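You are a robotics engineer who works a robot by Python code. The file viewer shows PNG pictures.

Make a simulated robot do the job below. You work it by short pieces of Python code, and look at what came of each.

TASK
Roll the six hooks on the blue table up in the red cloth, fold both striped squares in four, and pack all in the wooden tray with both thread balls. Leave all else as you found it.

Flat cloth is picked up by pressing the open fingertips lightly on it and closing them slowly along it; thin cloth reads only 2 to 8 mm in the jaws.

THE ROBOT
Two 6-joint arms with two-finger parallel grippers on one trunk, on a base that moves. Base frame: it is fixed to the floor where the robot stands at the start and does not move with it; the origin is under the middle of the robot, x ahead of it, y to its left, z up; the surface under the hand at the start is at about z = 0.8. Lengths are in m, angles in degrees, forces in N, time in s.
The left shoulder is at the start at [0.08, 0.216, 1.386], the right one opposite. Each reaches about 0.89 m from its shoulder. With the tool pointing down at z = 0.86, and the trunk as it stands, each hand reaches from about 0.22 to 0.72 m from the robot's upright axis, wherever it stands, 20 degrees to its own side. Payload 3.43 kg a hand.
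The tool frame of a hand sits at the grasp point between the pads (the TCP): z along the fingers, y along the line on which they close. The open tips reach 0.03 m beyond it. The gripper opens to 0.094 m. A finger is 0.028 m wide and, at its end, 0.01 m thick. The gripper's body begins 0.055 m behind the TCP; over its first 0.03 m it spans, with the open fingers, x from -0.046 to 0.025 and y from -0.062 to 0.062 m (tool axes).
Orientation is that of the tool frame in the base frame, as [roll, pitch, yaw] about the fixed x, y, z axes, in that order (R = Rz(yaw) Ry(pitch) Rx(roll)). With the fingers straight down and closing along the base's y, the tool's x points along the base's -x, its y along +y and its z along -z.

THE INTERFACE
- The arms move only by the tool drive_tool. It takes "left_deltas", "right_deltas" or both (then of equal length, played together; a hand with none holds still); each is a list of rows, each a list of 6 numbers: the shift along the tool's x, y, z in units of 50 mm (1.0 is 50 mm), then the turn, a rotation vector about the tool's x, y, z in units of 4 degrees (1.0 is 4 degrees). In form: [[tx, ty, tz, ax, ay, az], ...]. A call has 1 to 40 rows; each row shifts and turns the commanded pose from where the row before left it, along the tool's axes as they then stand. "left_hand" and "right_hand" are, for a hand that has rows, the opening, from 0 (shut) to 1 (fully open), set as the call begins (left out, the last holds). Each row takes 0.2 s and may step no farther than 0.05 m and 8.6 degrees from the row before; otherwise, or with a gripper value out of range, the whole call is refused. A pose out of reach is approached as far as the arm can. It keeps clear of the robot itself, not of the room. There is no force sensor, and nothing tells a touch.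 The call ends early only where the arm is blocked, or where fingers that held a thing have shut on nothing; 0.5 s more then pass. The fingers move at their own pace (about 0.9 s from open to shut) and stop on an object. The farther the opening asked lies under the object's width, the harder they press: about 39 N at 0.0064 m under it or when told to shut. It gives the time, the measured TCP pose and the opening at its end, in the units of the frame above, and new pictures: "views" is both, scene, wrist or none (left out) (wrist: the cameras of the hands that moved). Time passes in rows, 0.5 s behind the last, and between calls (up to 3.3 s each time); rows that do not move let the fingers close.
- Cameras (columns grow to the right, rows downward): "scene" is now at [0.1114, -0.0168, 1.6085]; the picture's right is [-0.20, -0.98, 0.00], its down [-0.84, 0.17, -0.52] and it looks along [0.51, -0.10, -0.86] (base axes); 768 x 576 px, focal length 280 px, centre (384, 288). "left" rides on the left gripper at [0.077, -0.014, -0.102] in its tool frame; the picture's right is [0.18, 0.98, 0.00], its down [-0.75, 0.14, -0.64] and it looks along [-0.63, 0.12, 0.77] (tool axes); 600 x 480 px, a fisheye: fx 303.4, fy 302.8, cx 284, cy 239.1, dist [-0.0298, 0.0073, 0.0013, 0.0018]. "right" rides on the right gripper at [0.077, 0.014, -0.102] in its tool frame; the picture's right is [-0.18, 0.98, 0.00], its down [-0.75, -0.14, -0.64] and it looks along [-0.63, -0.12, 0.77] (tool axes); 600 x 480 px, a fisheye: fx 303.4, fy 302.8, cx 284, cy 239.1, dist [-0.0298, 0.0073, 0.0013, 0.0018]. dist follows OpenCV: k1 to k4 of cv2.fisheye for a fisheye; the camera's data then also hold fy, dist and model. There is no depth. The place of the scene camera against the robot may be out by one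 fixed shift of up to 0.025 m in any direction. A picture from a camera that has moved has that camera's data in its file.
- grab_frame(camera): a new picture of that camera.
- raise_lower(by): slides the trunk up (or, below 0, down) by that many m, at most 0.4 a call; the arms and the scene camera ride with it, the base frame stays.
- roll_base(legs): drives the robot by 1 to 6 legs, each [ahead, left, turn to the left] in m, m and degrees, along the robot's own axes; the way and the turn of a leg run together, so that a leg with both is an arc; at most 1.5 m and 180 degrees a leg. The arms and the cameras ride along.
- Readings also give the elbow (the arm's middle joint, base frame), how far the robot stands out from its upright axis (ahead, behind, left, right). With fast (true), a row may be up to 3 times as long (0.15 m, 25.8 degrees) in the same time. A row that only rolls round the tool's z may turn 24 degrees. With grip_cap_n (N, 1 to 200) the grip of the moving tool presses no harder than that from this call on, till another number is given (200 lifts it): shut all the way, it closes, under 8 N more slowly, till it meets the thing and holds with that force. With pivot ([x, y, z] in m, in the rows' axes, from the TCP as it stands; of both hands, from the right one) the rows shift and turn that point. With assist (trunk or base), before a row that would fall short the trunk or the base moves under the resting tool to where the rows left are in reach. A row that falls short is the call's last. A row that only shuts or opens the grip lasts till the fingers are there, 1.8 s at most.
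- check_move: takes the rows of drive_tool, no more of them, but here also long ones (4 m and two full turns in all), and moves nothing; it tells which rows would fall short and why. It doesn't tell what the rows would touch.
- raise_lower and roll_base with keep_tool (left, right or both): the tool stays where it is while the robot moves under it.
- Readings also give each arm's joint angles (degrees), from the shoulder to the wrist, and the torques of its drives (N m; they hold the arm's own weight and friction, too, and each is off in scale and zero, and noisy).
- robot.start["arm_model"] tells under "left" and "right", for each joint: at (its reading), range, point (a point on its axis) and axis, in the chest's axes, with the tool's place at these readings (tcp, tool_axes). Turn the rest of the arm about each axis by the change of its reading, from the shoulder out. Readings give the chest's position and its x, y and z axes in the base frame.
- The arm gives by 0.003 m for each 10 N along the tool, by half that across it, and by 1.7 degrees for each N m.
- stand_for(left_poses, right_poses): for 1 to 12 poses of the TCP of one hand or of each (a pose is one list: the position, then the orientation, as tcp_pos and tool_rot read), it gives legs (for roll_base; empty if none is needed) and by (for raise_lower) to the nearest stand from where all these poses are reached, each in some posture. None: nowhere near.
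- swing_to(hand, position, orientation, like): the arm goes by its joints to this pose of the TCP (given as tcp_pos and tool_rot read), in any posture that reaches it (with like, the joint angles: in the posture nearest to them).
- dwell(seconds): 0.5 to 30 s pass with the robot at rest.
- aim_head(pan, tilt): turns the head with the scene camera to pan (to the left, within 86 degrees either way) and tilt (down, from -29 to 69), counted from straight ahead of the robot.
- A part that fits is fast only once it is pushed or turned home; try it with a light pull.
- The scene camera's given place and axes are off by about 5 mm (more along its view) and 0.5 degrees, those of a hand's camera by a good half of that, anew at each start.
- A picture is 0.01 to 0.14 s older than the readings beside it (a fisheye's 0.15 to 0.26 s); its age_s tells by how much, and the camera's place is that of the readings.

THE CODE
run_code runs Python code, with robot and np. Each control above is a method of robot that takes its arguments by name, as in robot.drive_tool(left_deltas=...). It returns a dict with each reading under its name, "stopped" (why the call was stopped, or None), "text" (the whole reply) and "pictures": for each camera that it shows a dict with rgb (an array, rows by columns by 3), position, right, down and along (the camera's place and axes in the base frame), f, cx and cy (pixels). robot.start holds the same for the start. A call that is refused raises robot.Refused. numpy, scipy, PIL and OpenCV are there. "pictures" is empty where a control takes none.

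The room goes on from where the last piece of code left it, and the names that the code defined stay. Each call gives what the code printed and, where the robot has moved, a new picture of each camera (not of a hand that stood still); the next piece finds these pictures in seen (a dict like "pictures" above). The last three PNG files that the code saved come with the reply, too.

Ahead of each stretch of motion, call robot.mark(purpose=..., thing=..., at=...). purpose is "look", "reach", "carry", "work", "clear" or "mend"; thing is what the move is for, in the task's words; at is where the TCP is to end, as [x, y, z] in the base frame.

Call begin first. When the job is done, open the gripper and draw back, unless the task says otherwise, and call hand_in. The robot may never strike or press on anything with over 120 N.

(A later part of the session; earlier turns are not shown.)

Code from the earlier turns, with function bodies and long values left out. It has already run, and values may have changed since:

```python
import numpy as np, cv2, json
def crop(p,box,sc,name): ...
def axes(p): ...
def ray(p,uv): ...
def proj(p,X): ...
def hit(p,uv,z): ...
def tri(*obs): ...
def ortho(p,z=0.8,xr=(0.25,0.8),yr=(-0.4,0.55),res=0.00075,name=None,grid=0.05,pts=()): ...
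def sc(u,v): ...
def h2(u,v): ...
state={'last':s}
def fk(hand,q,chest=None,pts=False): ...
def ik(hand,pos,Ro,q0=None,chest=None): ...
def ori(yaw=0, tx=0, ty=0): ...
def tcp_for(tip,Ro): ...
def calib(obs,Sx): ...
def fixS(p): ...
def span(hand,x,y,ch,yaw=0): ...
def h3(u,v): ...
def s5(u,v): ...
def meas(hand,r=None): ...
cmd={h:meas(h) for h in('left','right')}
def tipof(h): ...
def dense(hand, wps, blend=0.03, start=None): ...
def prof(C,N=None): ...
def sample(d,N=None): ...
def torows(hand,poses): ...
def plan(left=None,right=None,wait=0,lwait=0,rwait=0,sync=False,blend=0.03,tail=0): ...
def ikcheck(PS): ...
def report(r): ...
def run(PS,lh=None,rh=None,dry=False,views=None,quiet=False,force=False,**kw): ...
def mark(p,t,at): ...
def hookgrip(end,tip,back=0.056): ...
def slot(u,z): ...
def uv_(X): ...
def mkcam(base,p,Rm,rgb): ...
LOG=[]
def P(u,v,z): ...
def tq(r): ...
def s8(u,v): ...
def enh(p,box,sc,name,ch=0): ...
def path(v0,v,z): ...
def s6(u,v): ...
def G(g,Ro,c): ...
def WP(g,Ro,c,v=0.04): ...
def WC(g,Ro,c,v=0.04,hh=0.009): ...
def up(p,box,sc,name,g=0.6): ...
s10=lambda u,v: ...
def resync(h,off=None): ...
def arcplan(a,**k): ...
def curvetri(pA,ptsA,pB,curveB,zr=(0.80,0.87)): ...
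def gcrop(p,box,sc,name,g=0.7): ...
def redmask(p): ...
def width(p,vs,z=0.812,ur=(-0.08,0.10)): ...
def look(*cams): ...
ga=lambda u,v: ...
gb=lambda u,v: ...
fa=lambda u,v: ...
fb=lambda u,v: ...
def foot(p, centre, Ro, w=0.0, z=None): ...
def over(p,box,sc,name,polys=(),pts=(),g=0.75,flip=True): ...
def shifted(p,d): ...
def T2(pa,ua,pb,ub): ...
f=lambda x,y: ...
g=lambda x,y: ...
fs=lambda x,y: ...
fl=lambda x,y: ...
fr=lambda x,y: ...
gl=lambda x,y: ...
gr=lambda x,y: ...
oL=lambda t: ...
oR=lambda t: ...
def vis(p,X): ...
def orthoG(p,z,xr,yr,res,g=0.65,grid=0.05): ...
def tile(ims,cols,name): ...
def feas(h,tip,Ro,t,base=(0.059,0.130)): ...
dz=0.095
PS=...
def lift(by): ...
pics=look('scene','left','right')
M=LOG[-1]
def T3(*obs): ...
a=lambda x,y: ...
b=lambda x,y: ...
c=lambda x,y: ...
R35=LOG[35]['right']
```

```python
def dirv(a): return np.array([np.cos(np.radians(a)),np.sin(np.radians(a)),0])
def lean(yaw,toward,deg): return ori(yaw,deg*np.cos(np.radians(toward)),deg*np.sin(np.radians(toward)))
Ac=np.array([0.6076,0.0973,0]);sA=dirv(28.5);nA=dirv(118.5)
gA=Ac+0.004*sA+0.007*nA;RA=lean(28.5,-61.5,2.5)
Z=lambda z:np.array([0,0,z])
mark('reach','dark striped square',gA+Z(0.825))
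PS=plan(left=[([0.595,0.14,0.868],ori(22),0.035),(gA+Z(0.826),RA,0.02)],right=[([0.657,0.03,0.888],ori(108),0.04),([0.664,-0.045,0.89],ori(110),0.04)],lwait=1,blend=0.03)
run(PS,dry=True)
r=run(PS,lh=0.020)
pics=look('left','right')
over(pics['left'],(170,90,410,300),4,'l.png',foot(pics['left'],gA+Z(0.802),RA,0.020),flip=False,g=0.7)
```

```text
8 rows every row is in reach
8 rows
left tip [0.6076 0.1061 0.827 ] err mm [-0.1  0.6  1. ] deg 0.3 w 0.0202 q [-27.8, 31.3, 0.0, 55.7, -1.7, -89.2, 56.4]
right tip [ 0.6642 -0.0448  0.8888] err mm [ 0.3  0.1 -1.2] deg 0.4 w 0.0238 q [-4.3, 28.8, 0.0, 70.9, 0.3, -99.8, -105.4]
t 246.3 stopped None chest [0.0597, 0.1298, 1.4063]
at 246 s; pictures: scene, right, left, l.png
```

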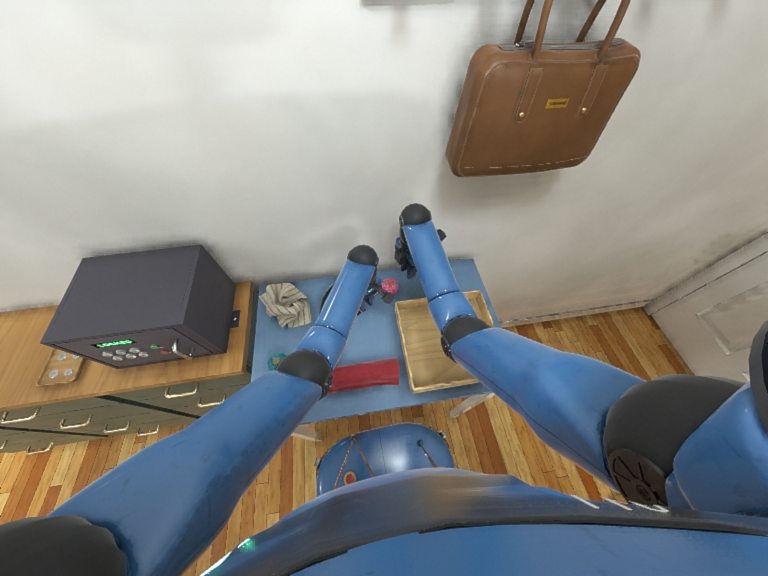

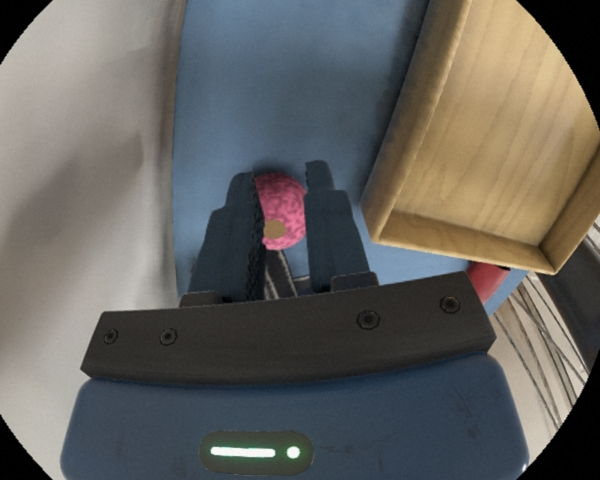

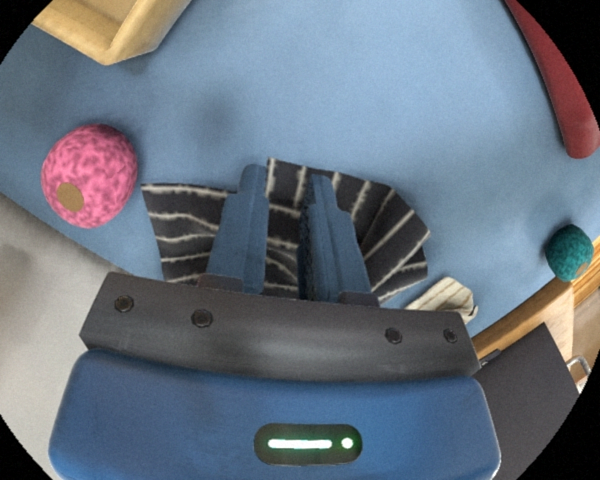

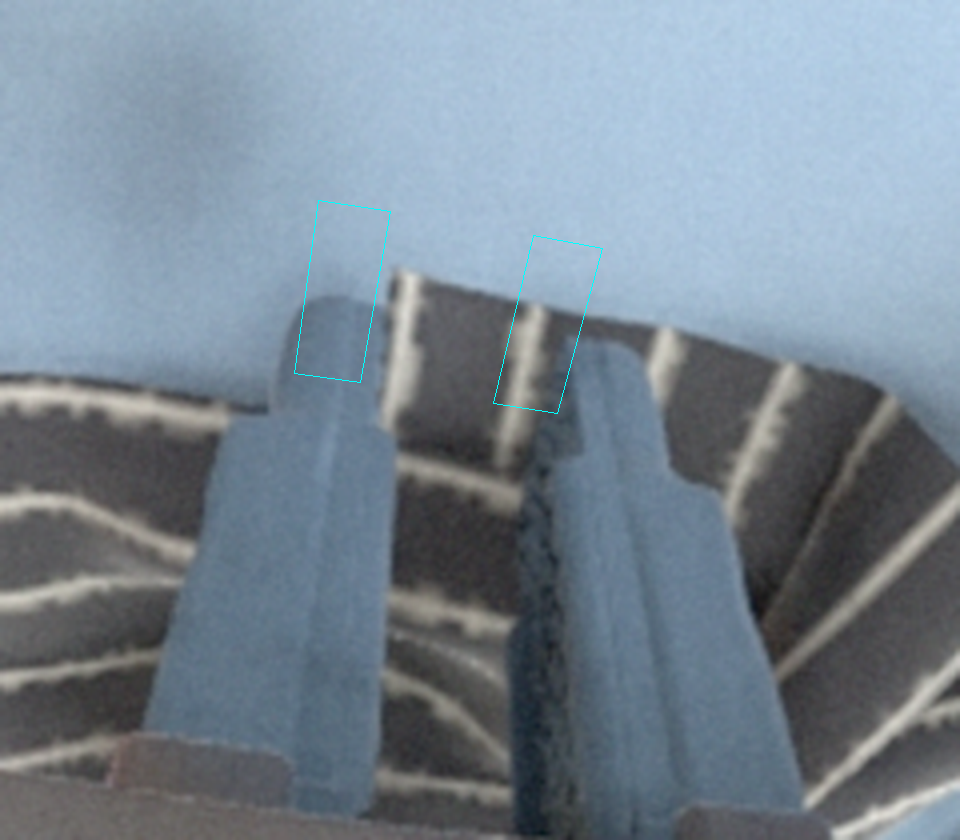

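```python
gA=Ac+0.006*sA+0.0055*nA
mark('reach','dark striped square',gA+Z(0.80))
run(plan(left=[(gA+Z(0.809),RA,0.014),(gA+Z(0.7993),RA,0.006)],blend=0.004),quiet=True)
r=run(plan(left=[(gA+0.007*nA+Z(0.7993),RA,0.0035)],tail=1),lh=0,grip_cap_n=18)
pics=look('left')
over(pics['left'],(170,90,410,300),4,'l.png',flip=False,g=0.7)
```

```text
5 rows
left tip [0.6075 0.1112 0.801 ] err mm [0.5 0.  1.7] deg 0.3 w 0.0 q [-27.3, 31.8, 0.0, 49.9, -1.6, -83.6, 55.9]
right tip [ 0.6638 -0.0447  0.8891] err mm [-0.2  0.1 -0.9] deg 0.4 w 0.0238 q [-4.3, 28.8, 0.0, 70.9, 0.3, -99.8, -105.4]
t 248.8 stopped None chest [0.0589, 0.1299, 1.4064]
at 249 s; pictures: scene, left, l.png
```

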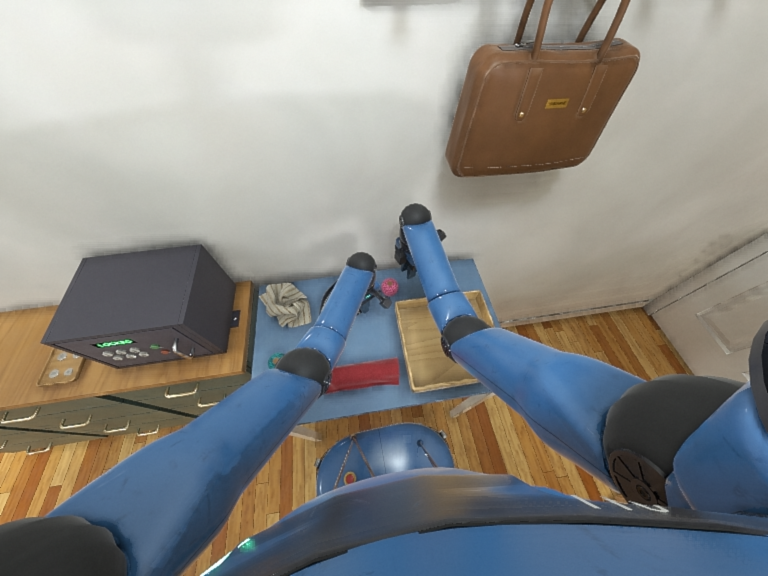

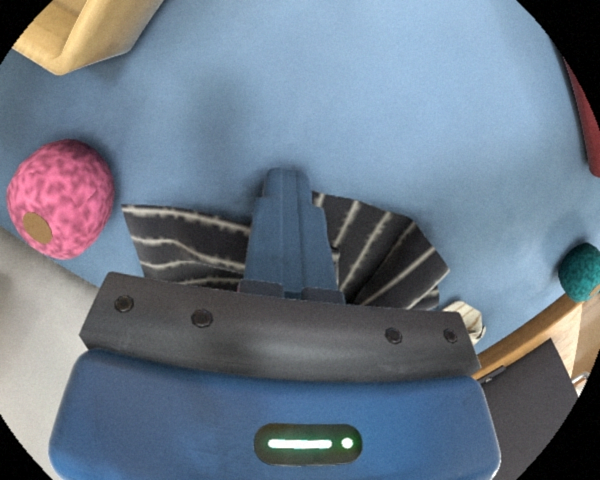

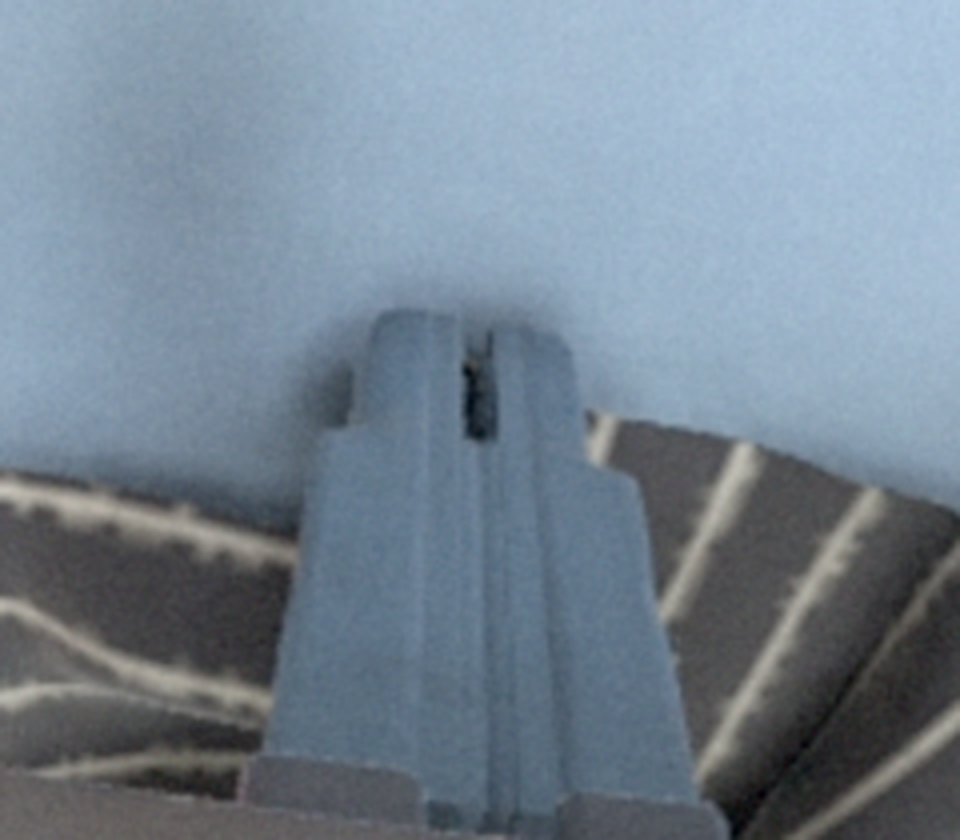

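```python
X=hit(pics['left'],(255.5,181),0.803)-Ac;print('corner n,s',X@nA,X@sA)
X=hit(pics['left'],(170+603/4,90+415/4),0.802)-Ac;print('s2 n,s',X@nA,X@sA)
RA0=ori(28.5)
gA=Ac+0.006*sA+0.0165*nA
mark('mend','dark striped square',gA+Z(0.80))
run(plan(left=[(gA-0.002*nA+Z(0.806),RA0,0.006)]),quiet=True)
run(plan(left=[(gA+Z(0.806),RA0,0.006),(gA+Z(0.7986),RA0,0.005)],wait=1,blend=0.001),lh=0.022)
pics=look('left')
over(pics['left'],(170,90,410,300),4,'l.png',flip=False,g=0.7)
```

```text
corner n,s -0.002506935239147841 0.00233230134614475
s2 n,s 0.03121315863251553 0.005076555891410338
4 rows
left tip [0.6057 0.1155 0.8009] err mm [0.7 0.6 2.3] deg 0.3 w 0.0221 q [-26.4, 29.3, 0.0, 54.3, -0.3, -83.7, 54.8]
right tip [ 0.664  -0.0445  0.8891] err mm [ 0.   0.3 -0.9] deg 0.4 w 0.0238 q [-4.3, 28.8, 0.0, 70.9, 0.3, -99.8, -105.4]
t 251.2 stopped None chest [0.0592, 0.1301, 1.4064]
at 251 s; pictures: scene, left, l.png
```

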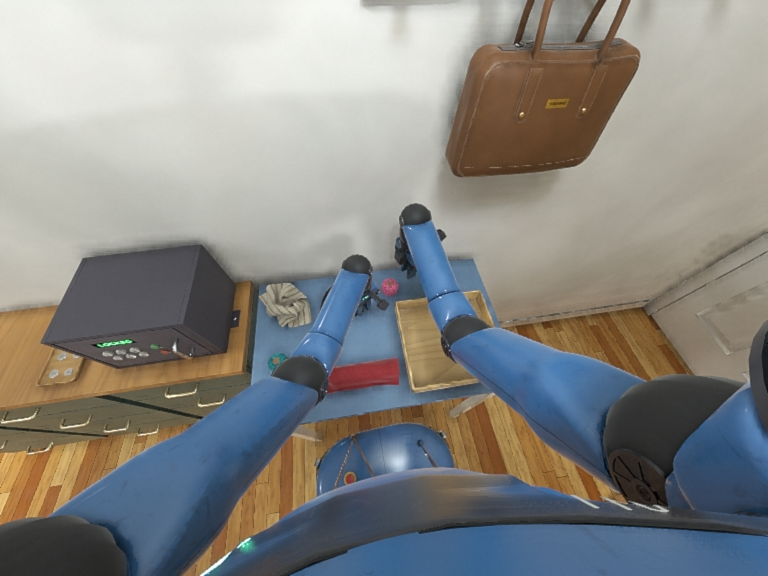

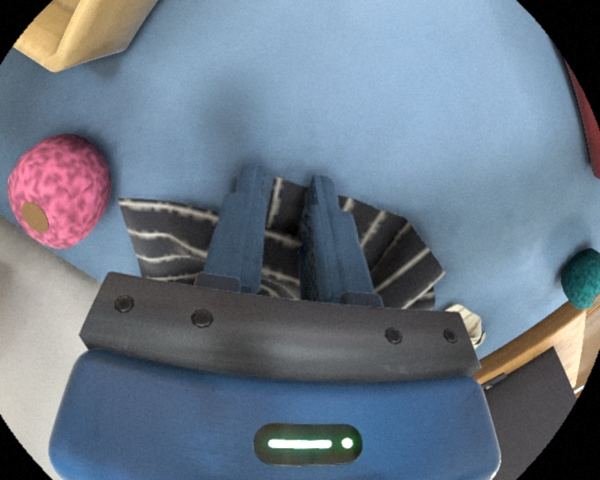

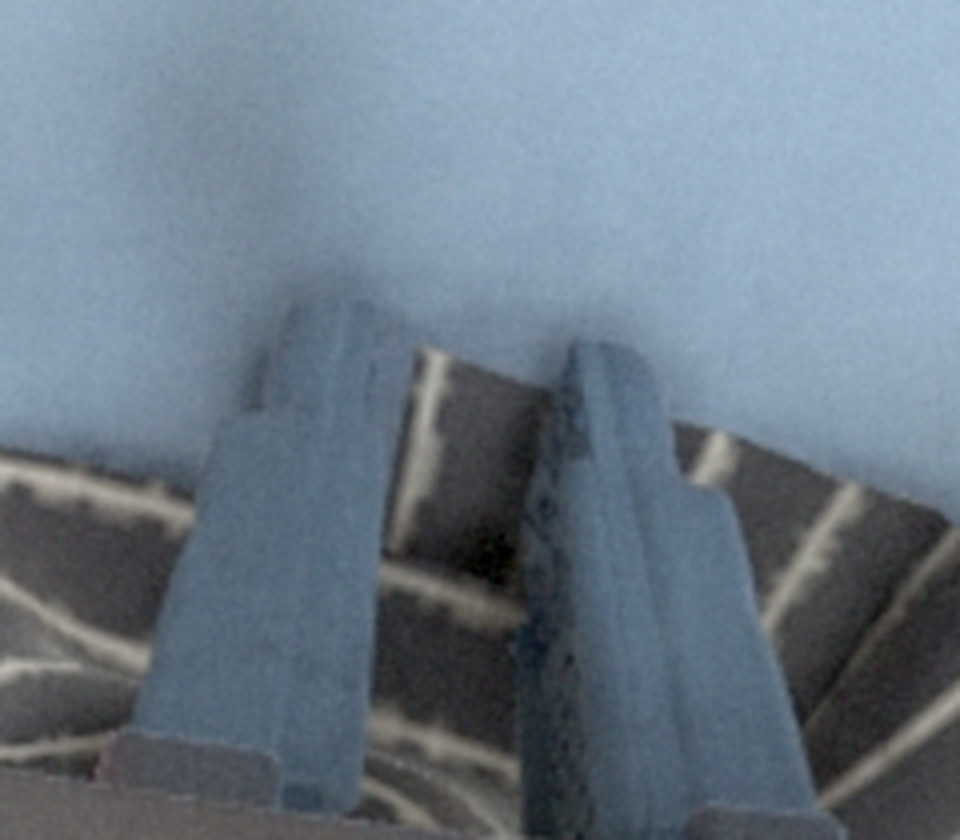

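```python
r=run(plan(left=[(gA+0.004*nA+Z(0.7986),RA0,0.002)],tail=1),lh=0,grip_cap_n=18)
pics=look('left')
over(pics['left'],(170,90,410,300),4,'l.png',flip=False,g=0.7)
```

```text
5 rows
left tip [0.6042 0.1183 0.8011] err mm [0.9 0.1 2.5] deg 0.3 w 0.0 q [-26.1, 28.3, 0.0, 56.0, -0.2, -84.0, 54.6]
right tip [ 0.664  -0.0447  0.8889] err mm [ 0.   0.1 -1.1] deg 0.4 w 0.0238 q [-4.3, 28.8, 0.0, 70.9, 0.3, -99.8, -105.4]
t 257.2 stopped None chest [0.0592, 0.1299, 1.4063]
at 257 s; pictures: scene, left, l.png
```

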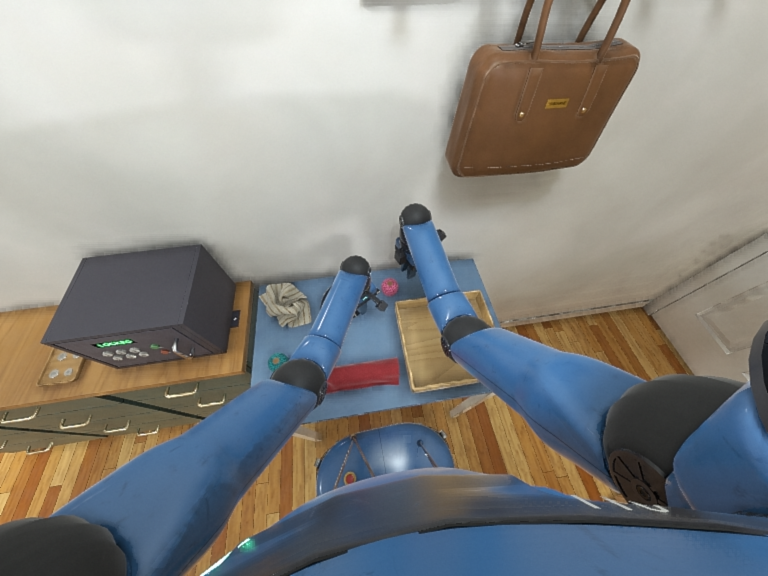

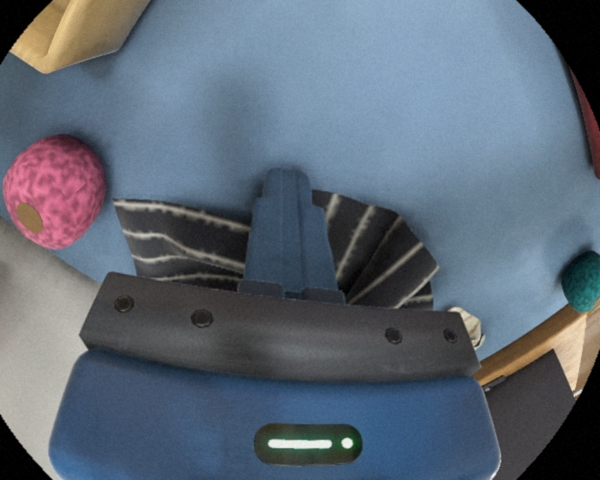

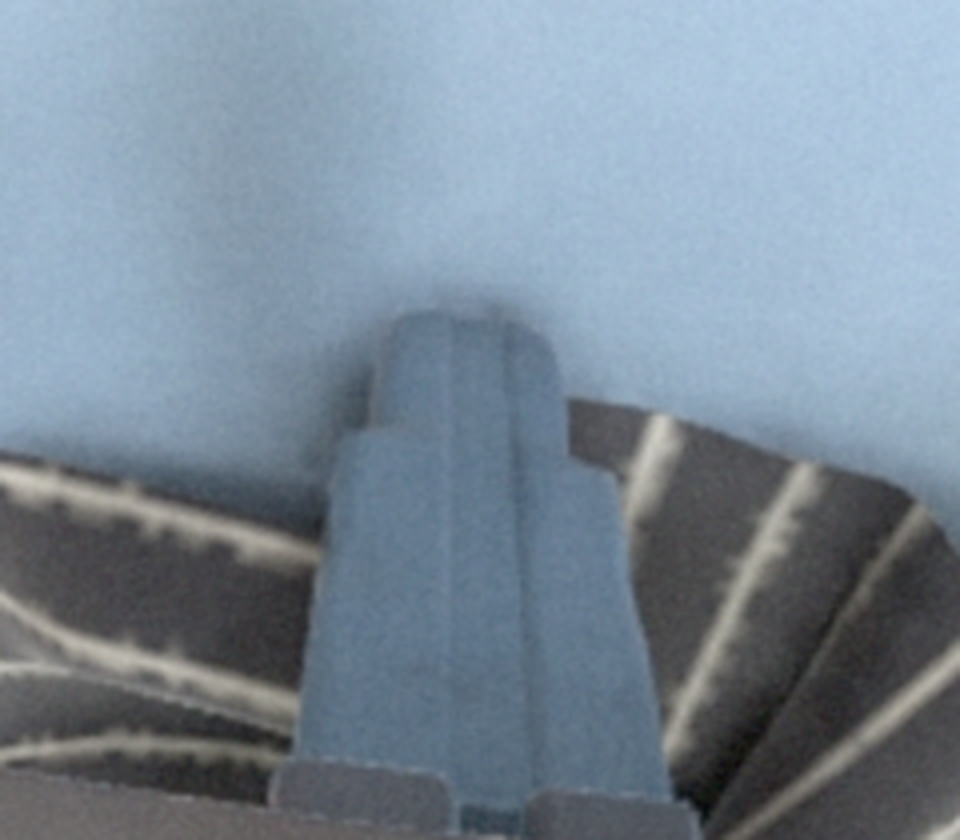

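```python
for nm,p,qs in(('orig',LOG[-4]['left'],[(408,272),(537,305),(668,327),(793,365)]),('1',LOG[-3]['left'],[(603,415),(745,445),(875,490)]),('2',LOG[-2]['left'],[(435,350),(720,433),(855,485)]),('3',LOG[-1]['left'],[(662,415),(810,465)])):
    o=[]
    for x,y in qs:
        X=hit(p,(170+x/4-.5,90+y/4-.5),0.802)-Ac;o.append((round(X@nA,4),round(X@sA,4)))
    print(nm,o)
pics=look('scene','right')
ortho(fixS(pics['scene']),0.81,(0.52,0.80),(-0.03,0.30),0.0004,'s.png');
over(pics['right'],(220,200,380,320),6,'r.png',flip=False,g=0.6)
```

```text
orig [(np.float64(0.0009), np.float64(-0.0013)), (np.float64(0.02), np.float64(0.0009)), (np.float64(0.0399), np.float64(0.0009)), (np.float64(0.0612), np.float64(0.0033))]
1 [(np.float64(0.0309), np.float64(0.0048)), (np.float64(0.0509), np.float64(0.006)), (np.float64(0.0723), np.float64(0.0097))]
2 [(np.float64(0.0128), np.float64(-0.0006)), (np.float64(0.051), np.float64(0.0043)), (np.float64(0.0723), np.float64(0.0084))]
3 [(np.float64(0.0461), np.float64(0.0031)), (np.float64(0.068), np.float64(0.0064))]
at 257 s; pictures: s.png, r.png
```

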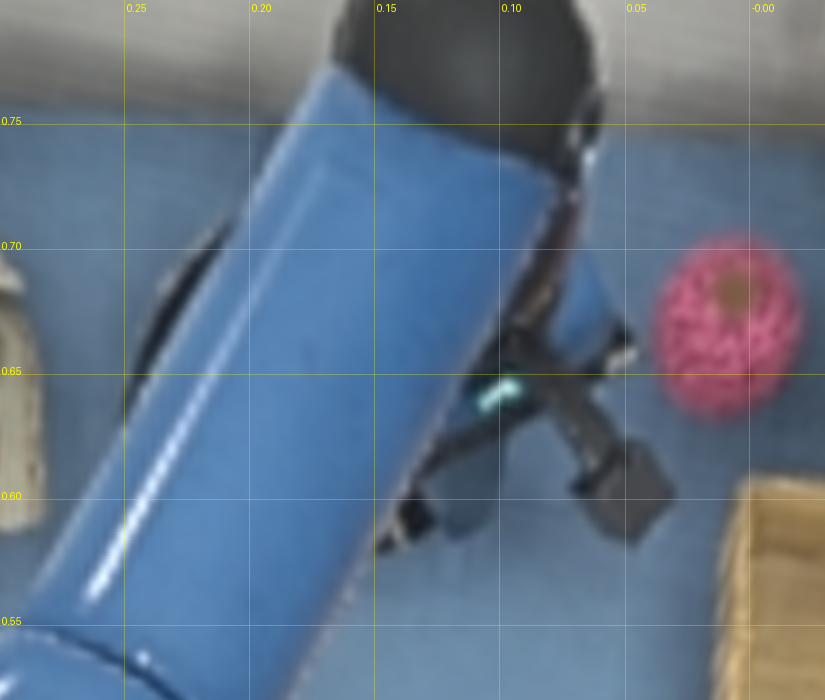

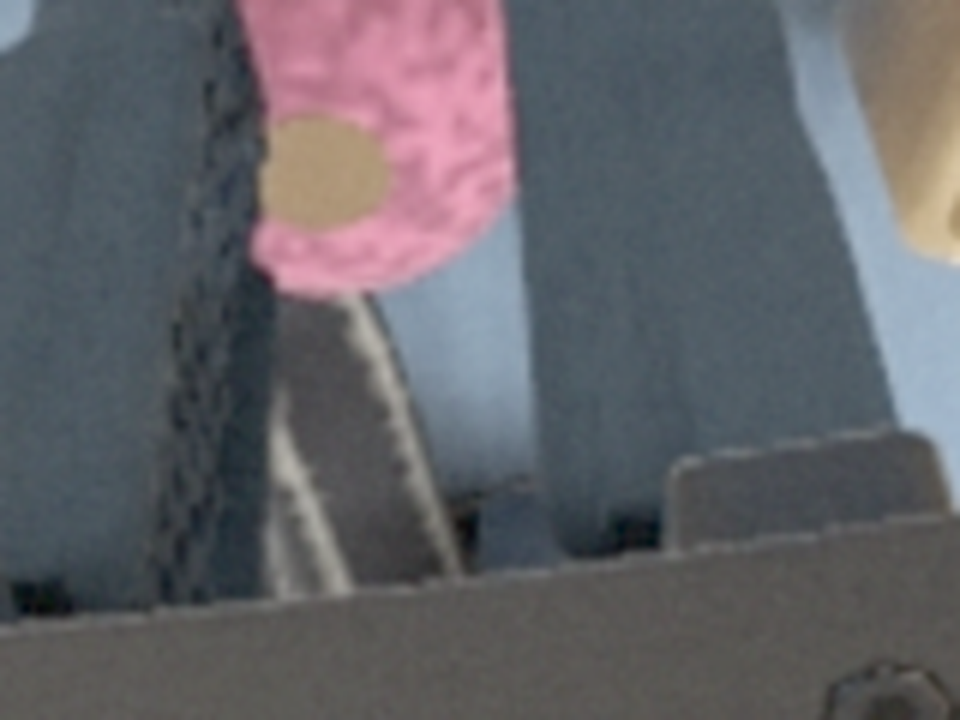

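```python
gA=Ac+0.009*sA+0.029*nA
mark('mend','dark striped square',gA+Z(0.80))
run(plan(left=[(tipof('left')*[1,1,0]+0.002*nA+Z(0.807),RA0,0.006)]),quiet=True)
run(plan(left=[(gA+Z(0.807),RA0,0.005),(gA+Z(0.7984),RA0,0.005)],wait=1,blend=0.001),lh=0.027)
pics=look('left')
over(pics['left'],(170,90,410,300),4,'l.png',flip=False,g=0.7)
p,Rm=meas('left');print('lean toward inner (deg)',np.degrees(-Rm[:,2]@nA),'toward s',np.degrees(-Rm[:,2]@sA))
```

```text
6 rows
left tip [0.6021 0.1278 0.8011] err mm [0.3 0.7 2.7] deg 0.2 w 0.0269 q [-25.3, 27.1, 0.0, 57.9, -0.2, -85.0, 53.7]
right tip [ 0.6641 -0.0446  0.889 ] err mm [ 0.1  0.2 -1. ] deg 0.4 w 0.0238 q [-4.3, 28.8, 0.0, 70.9, 0.3, -99.8, -105.4]
t 260.2 stopped None chest [0.0593, 0.1299, 1.4064]
lean toward inner (deg) 0.0003490649642964568 toward s -0.19999928922696392
at 260 s; pictures: scene, left, l.png
```

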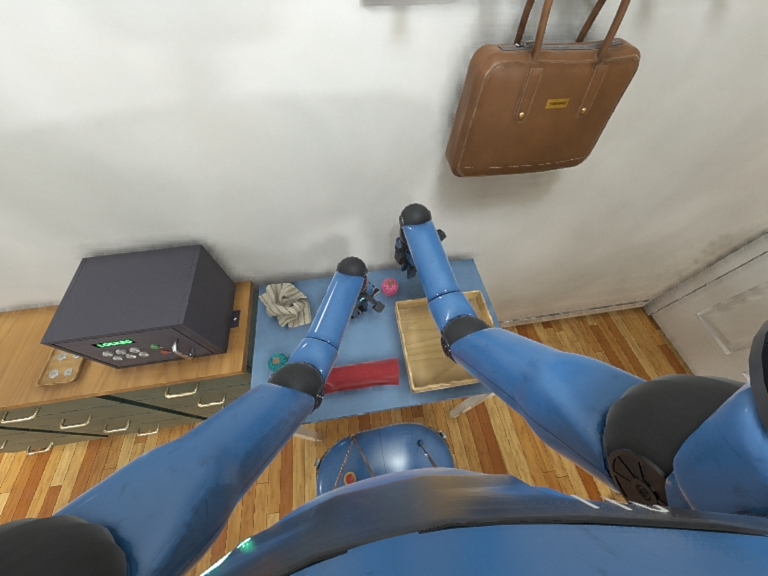

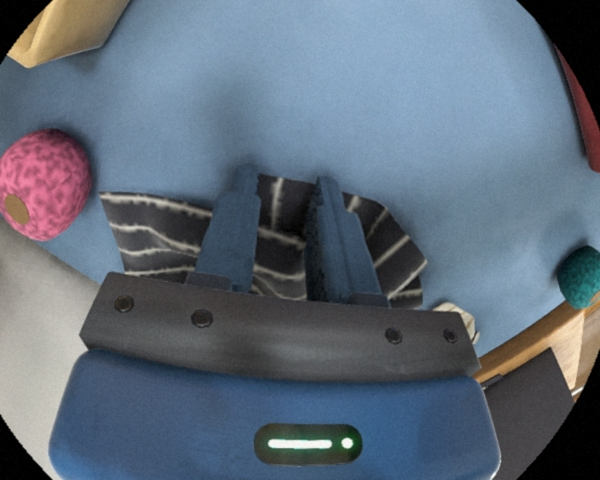

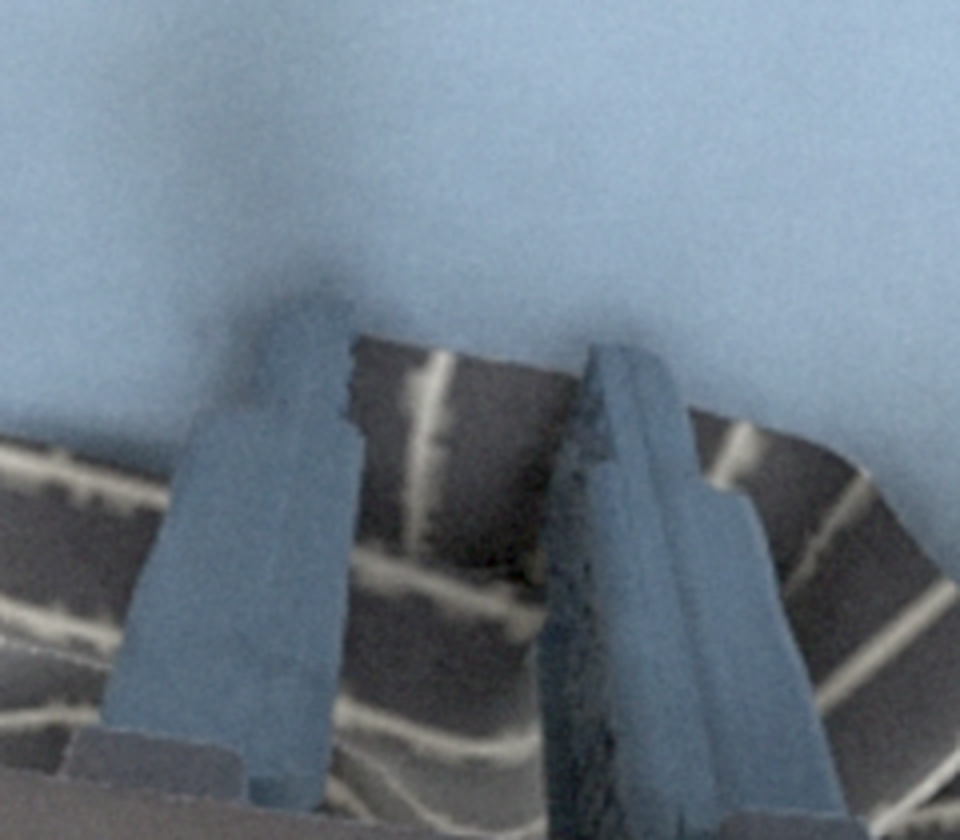

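```python
r=run(plan(left=[],wait=1),lh=0,grip_cap_n=15)
pics=look('left')
over(pics['left'],(170,90,410,300),4,'l.png',flip=False,g=0.7)
```

```text
1 rows
left tip [0.6023 0.1273 0.8011] err mm [0.4 0.2 2.7] deg 0.3 w 0.0 q [-25.3, 27.1, 0.0, 57.9, -0.2, -84.8, 53.7]
right tip [ 0.6638 -0.0448  0.889 ] err mm [-0.2  0.  -1. ] deg 0.4 w 0.0238 q [-4.3, 28.8, 0.0, 70.9, 0.3, -99.8, -105.4]
t 262.4 stopped None chest [0.0589, 0.1298, 1.4063]
at 262 s; pictures: scene, left, l.png
```

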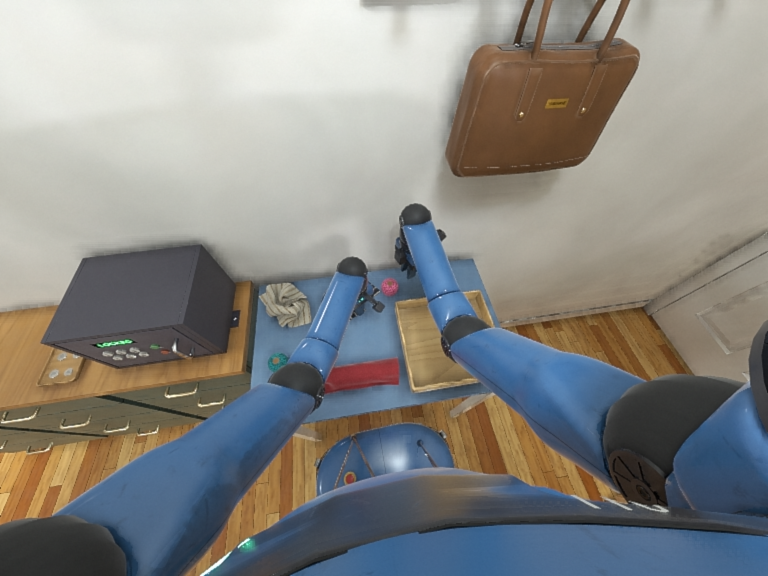

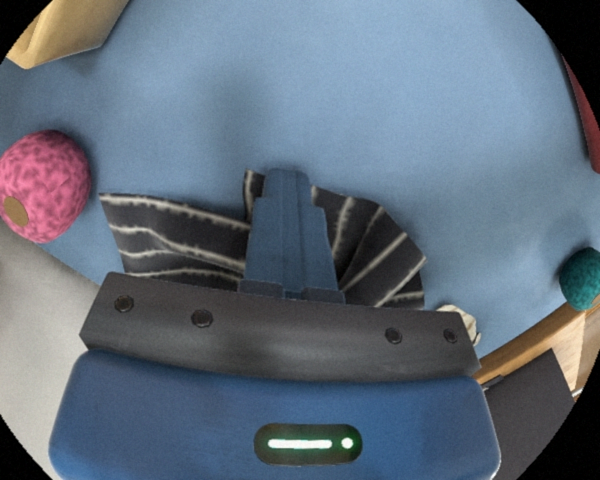

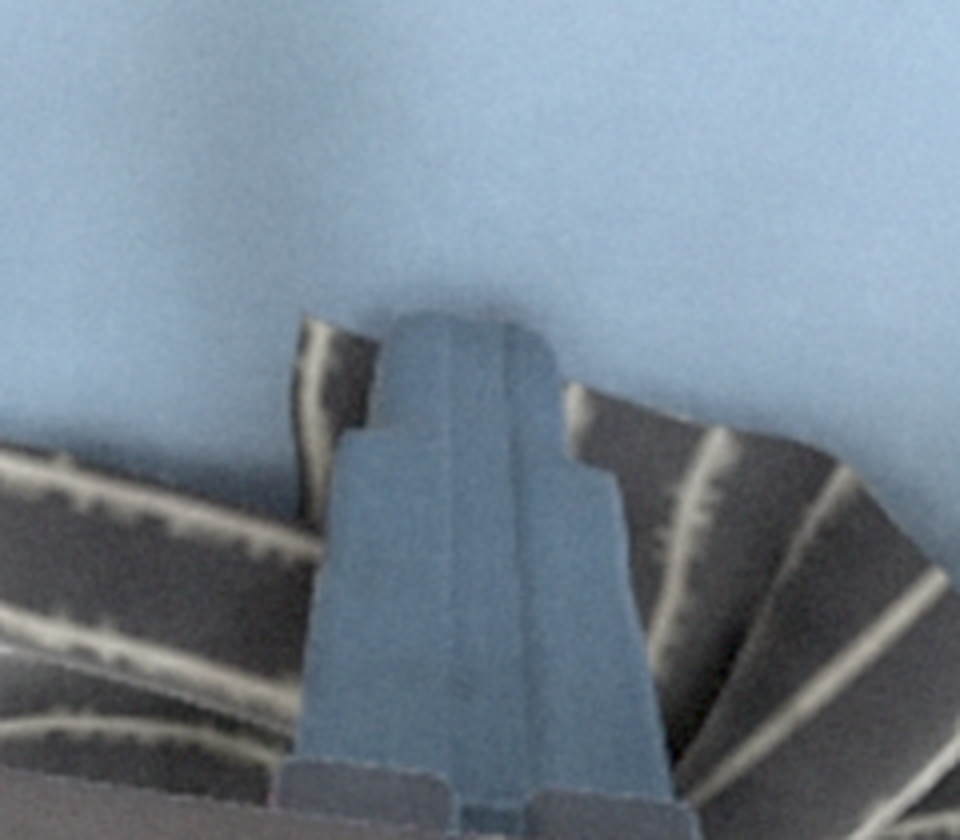

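```python
gA=Ac+0.010*sA+0.0355*nA
mark('mend','dark striped square',gA+Z(0.80))
run(plan(left=[(tipof('left')*[1,1,0]+0.002*nA+Z(0.812),RA0,0.008)]),quiet=True)
run(plan(left=[(gA+Z(0.812),RA0,0.004),(gA+Z(0.7992),RA0,0.005)],wait=1,blend=0.001),lh=0.044,quiet=True)
pics=look('left')
over(pics['left'],(170,90,410,300),4,'a.png',flip=False,g=0.7)
r=run(plan(left=[],wait=1),lh=0,grip_cap_n=15)
pics=look('left')
over(pics['left'],(170,90,410,300),4,'l.png',flip=False,g=0.7)
```

```text
1 rows
left tip [0.5999 0.1336 0.8011] err mm [0.4 0.2 1.9] deg 0.3 w 0.0022 q [-24.8, 26.1, 0.0, 59.5, -0.2, -85.5, 53.3]
right tip [ 0.6639 -0.0446  0.889 ] err mm [-0.1  0.2 -1. ] deg 0.4 w 0.0238 q [-4.3, 28.8, 0.0, 70.9, 0.3, -99.8, -105.4]
t 267.9 stopped None chest [0.059, 0.13, 1.4063]
at 268 s; pictures: scene, left, a.png, l.png
```

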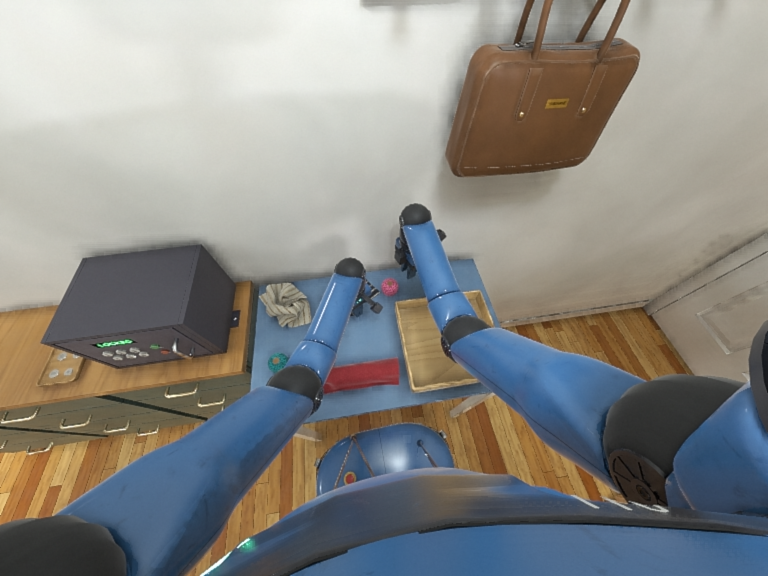

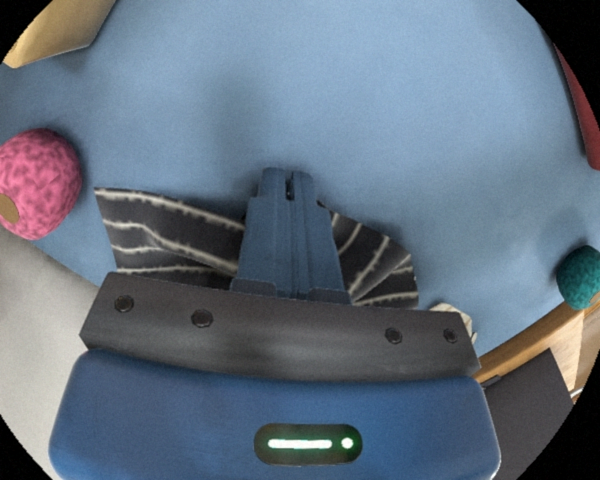

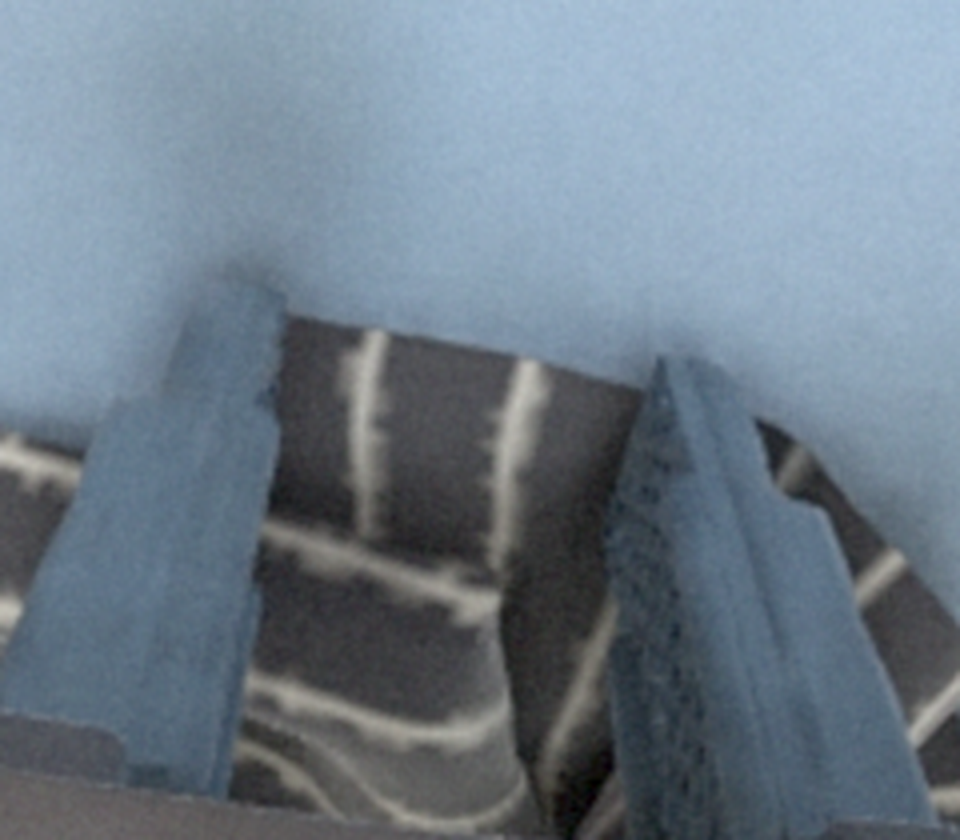

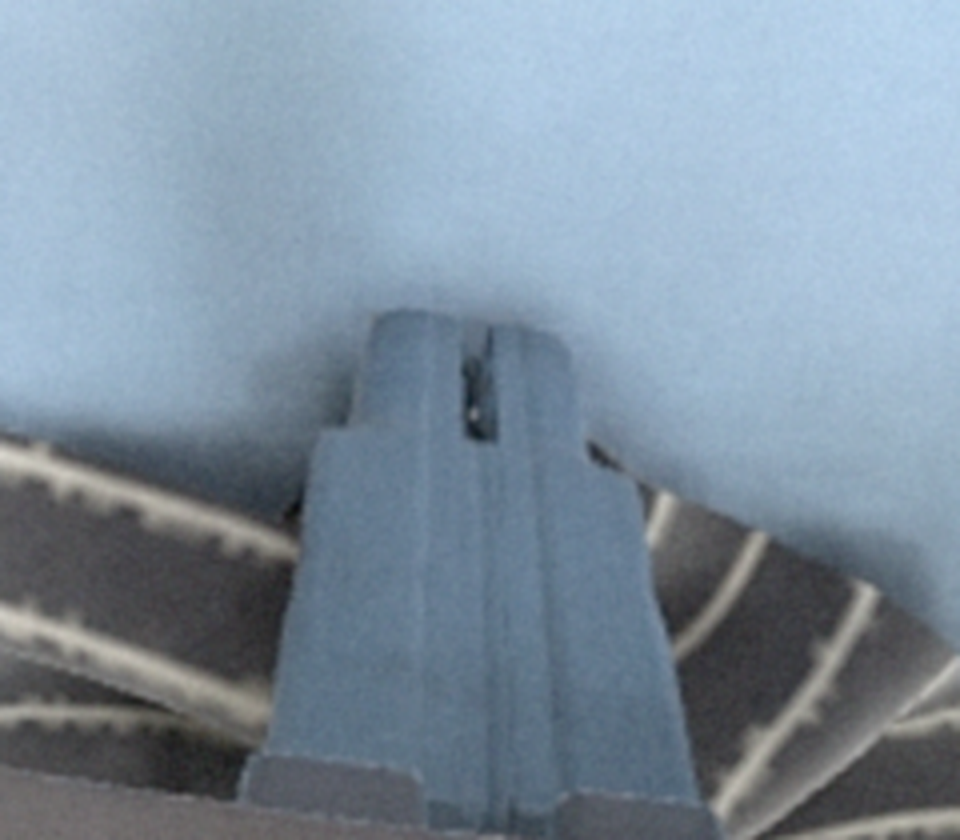

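```python
mark('work','dark striped square',[0.54,0.195,0.85])
nC=dirv(35);sC=dirv(125);Cc=np.array([0.6711,0.040,0]);RC=ori(123)
gC=np.array([0.655,0.0706,0])
PS=plan(left=[([0.590,0.14,0.825],ori(24),0.015),([0.54,0.195,0.848],ori(-12),0.02)],right=[([0.660,0.03,0.885],ori(118),0.03),(gC+Z(0.862),RC,0.02)],rwait=3,blend=0.025)
run(PS,dry=True)
r=run(PS,rh=0.026)
pics=look('scene','left','right')
over(pics['right'],(150,20,410,300),3.4,'r.png',foot(pics['right'],gC+Z(0.803),RC,0.026),flip=False,g=0.6)
up(pics['left'],(0,60,480,330),2.1,'l.png',0.7)
```

```text
9 rows every row is in reach
9 rows
left tip [0.54   0.1958 0.8493] err mm [0.1 0.7 1.3] deg 0.3 w 0.0022 q [-20.6, 11.7, 0.0, 89.5, -0.2, -101.4, 8.5]
right tip [0.6551 0.0714 0.8617] err mm [ 0.   0.7 -0.3] deg 0.3 w 0.0266 q [-16.9, 31.1, 0.0, 62.3, 0.2, -93.2, -106.4]
t 270.1 stopped None chest [0.0597, 0.13, 1.4063]
at 270 s; pictures: scene, right, left, r.png, l.png
```

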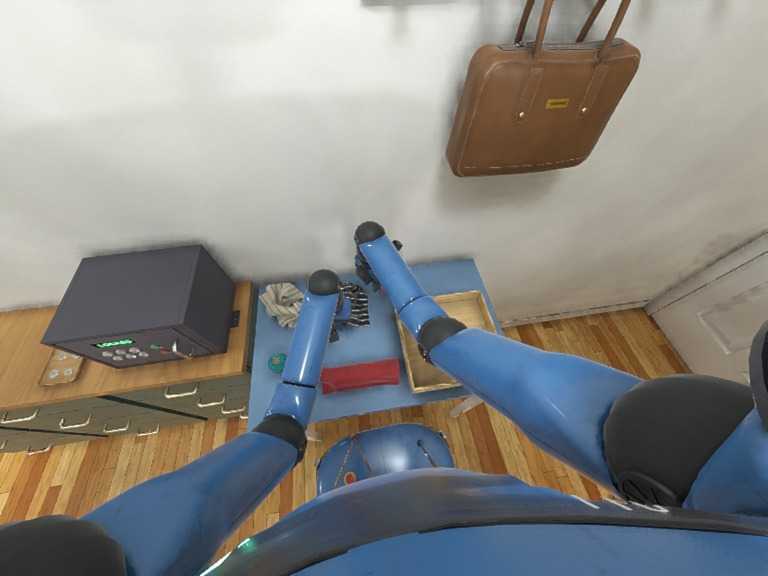

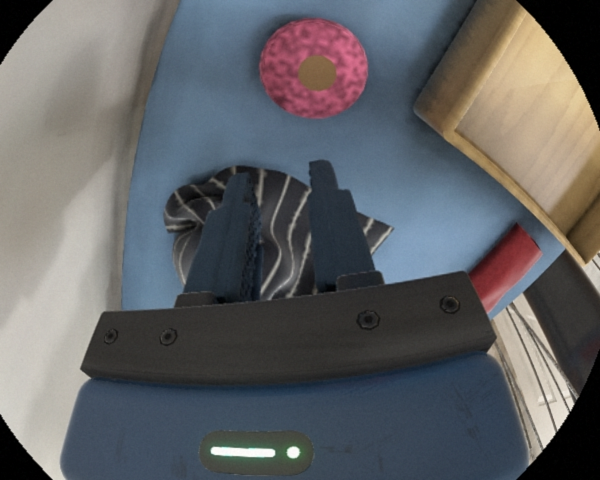

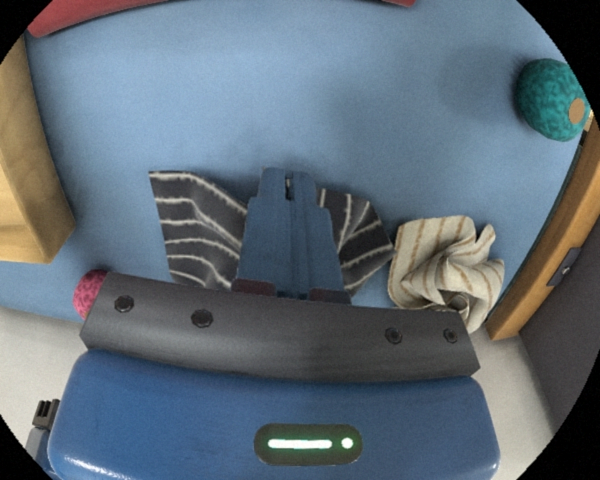

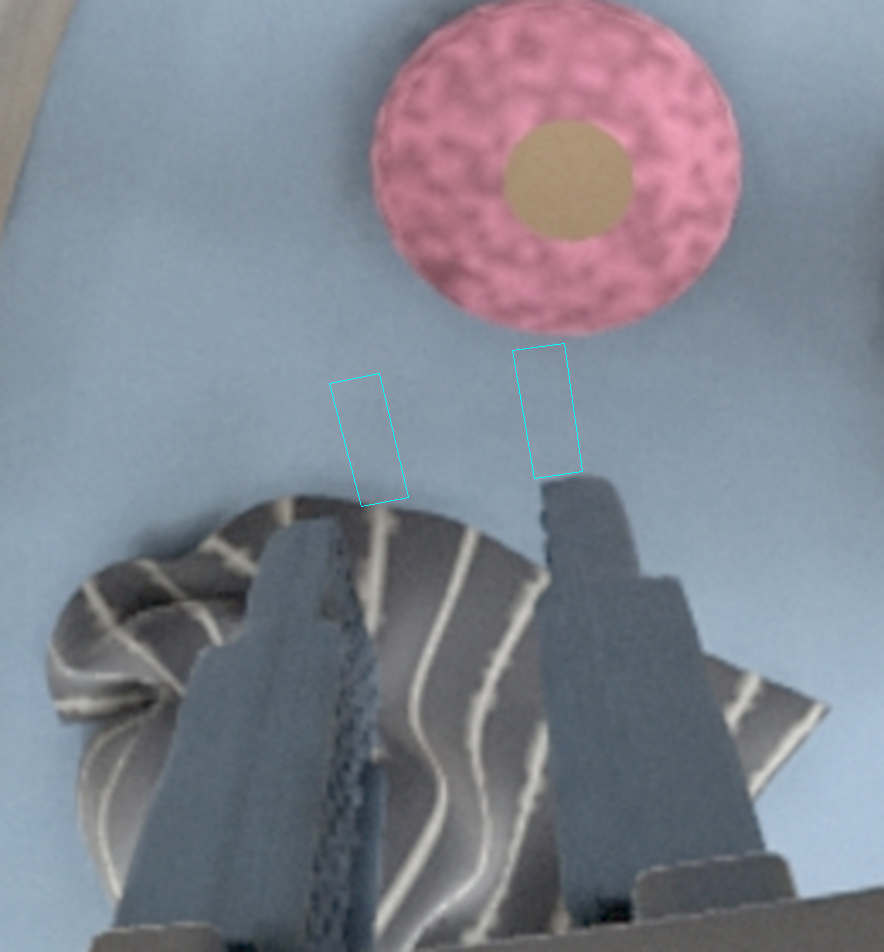

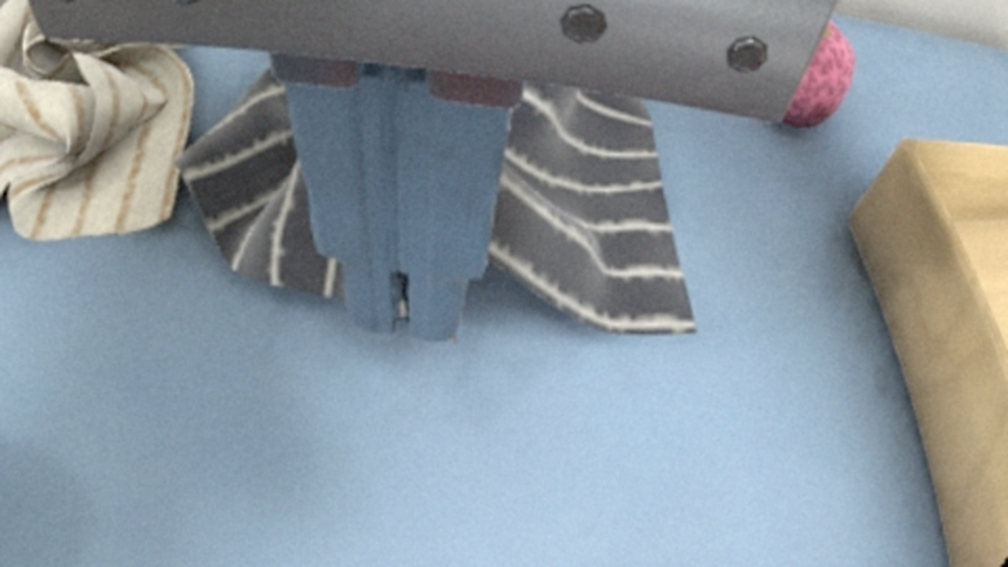

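```python
N_=LOG[-1];NS=fixS(N_['scene'])
crop(N_['scene'],(300,265,400,345),10,'s.png')
print('C',T3((N_['left'],(148.5,171.5)),(N_['right'],(393.5,228))))
print('s2',T3((N_['left'],(155,200)),(N_['right'],(150+755/3.4-.5,20+675/3.4-.5))))
for X,e in curvetri(N_['left'],[(160,171),(180,171),(195,173),(210,180),(230,193),(245,205)],N_['right'],[(393.5,228),(383,240),(372,254),(360,268),(345,286)],zr=(0.795,0.86)): print('edge',np.round(X,4),round(e,1))
over(N_['left'],(130,140,330,300),5,'l.png',flip=False,g=0.7)
```

```text
C (array([0.5451, 0.1009, 0.8038]), array([1.2, 1.2]))
s2 (array([0.5687, 0.0999, 0.8041]), array([1.2, 1.2]))
edge [0.5458 0.1114 0.805 ] 0.2
edge [0.5467 0.1266 0.806 ] 0.2
edge [0.5483 0.1374 0.8075] 0.1
edge [0.552  0.1482 0.812 ] 0.1
edge [0.5581 0.1618 0.8195] 0.3
edge [0.5652 0.171  0.823 ] 12.2
at 270 s; pictures: s.png, l.png
```

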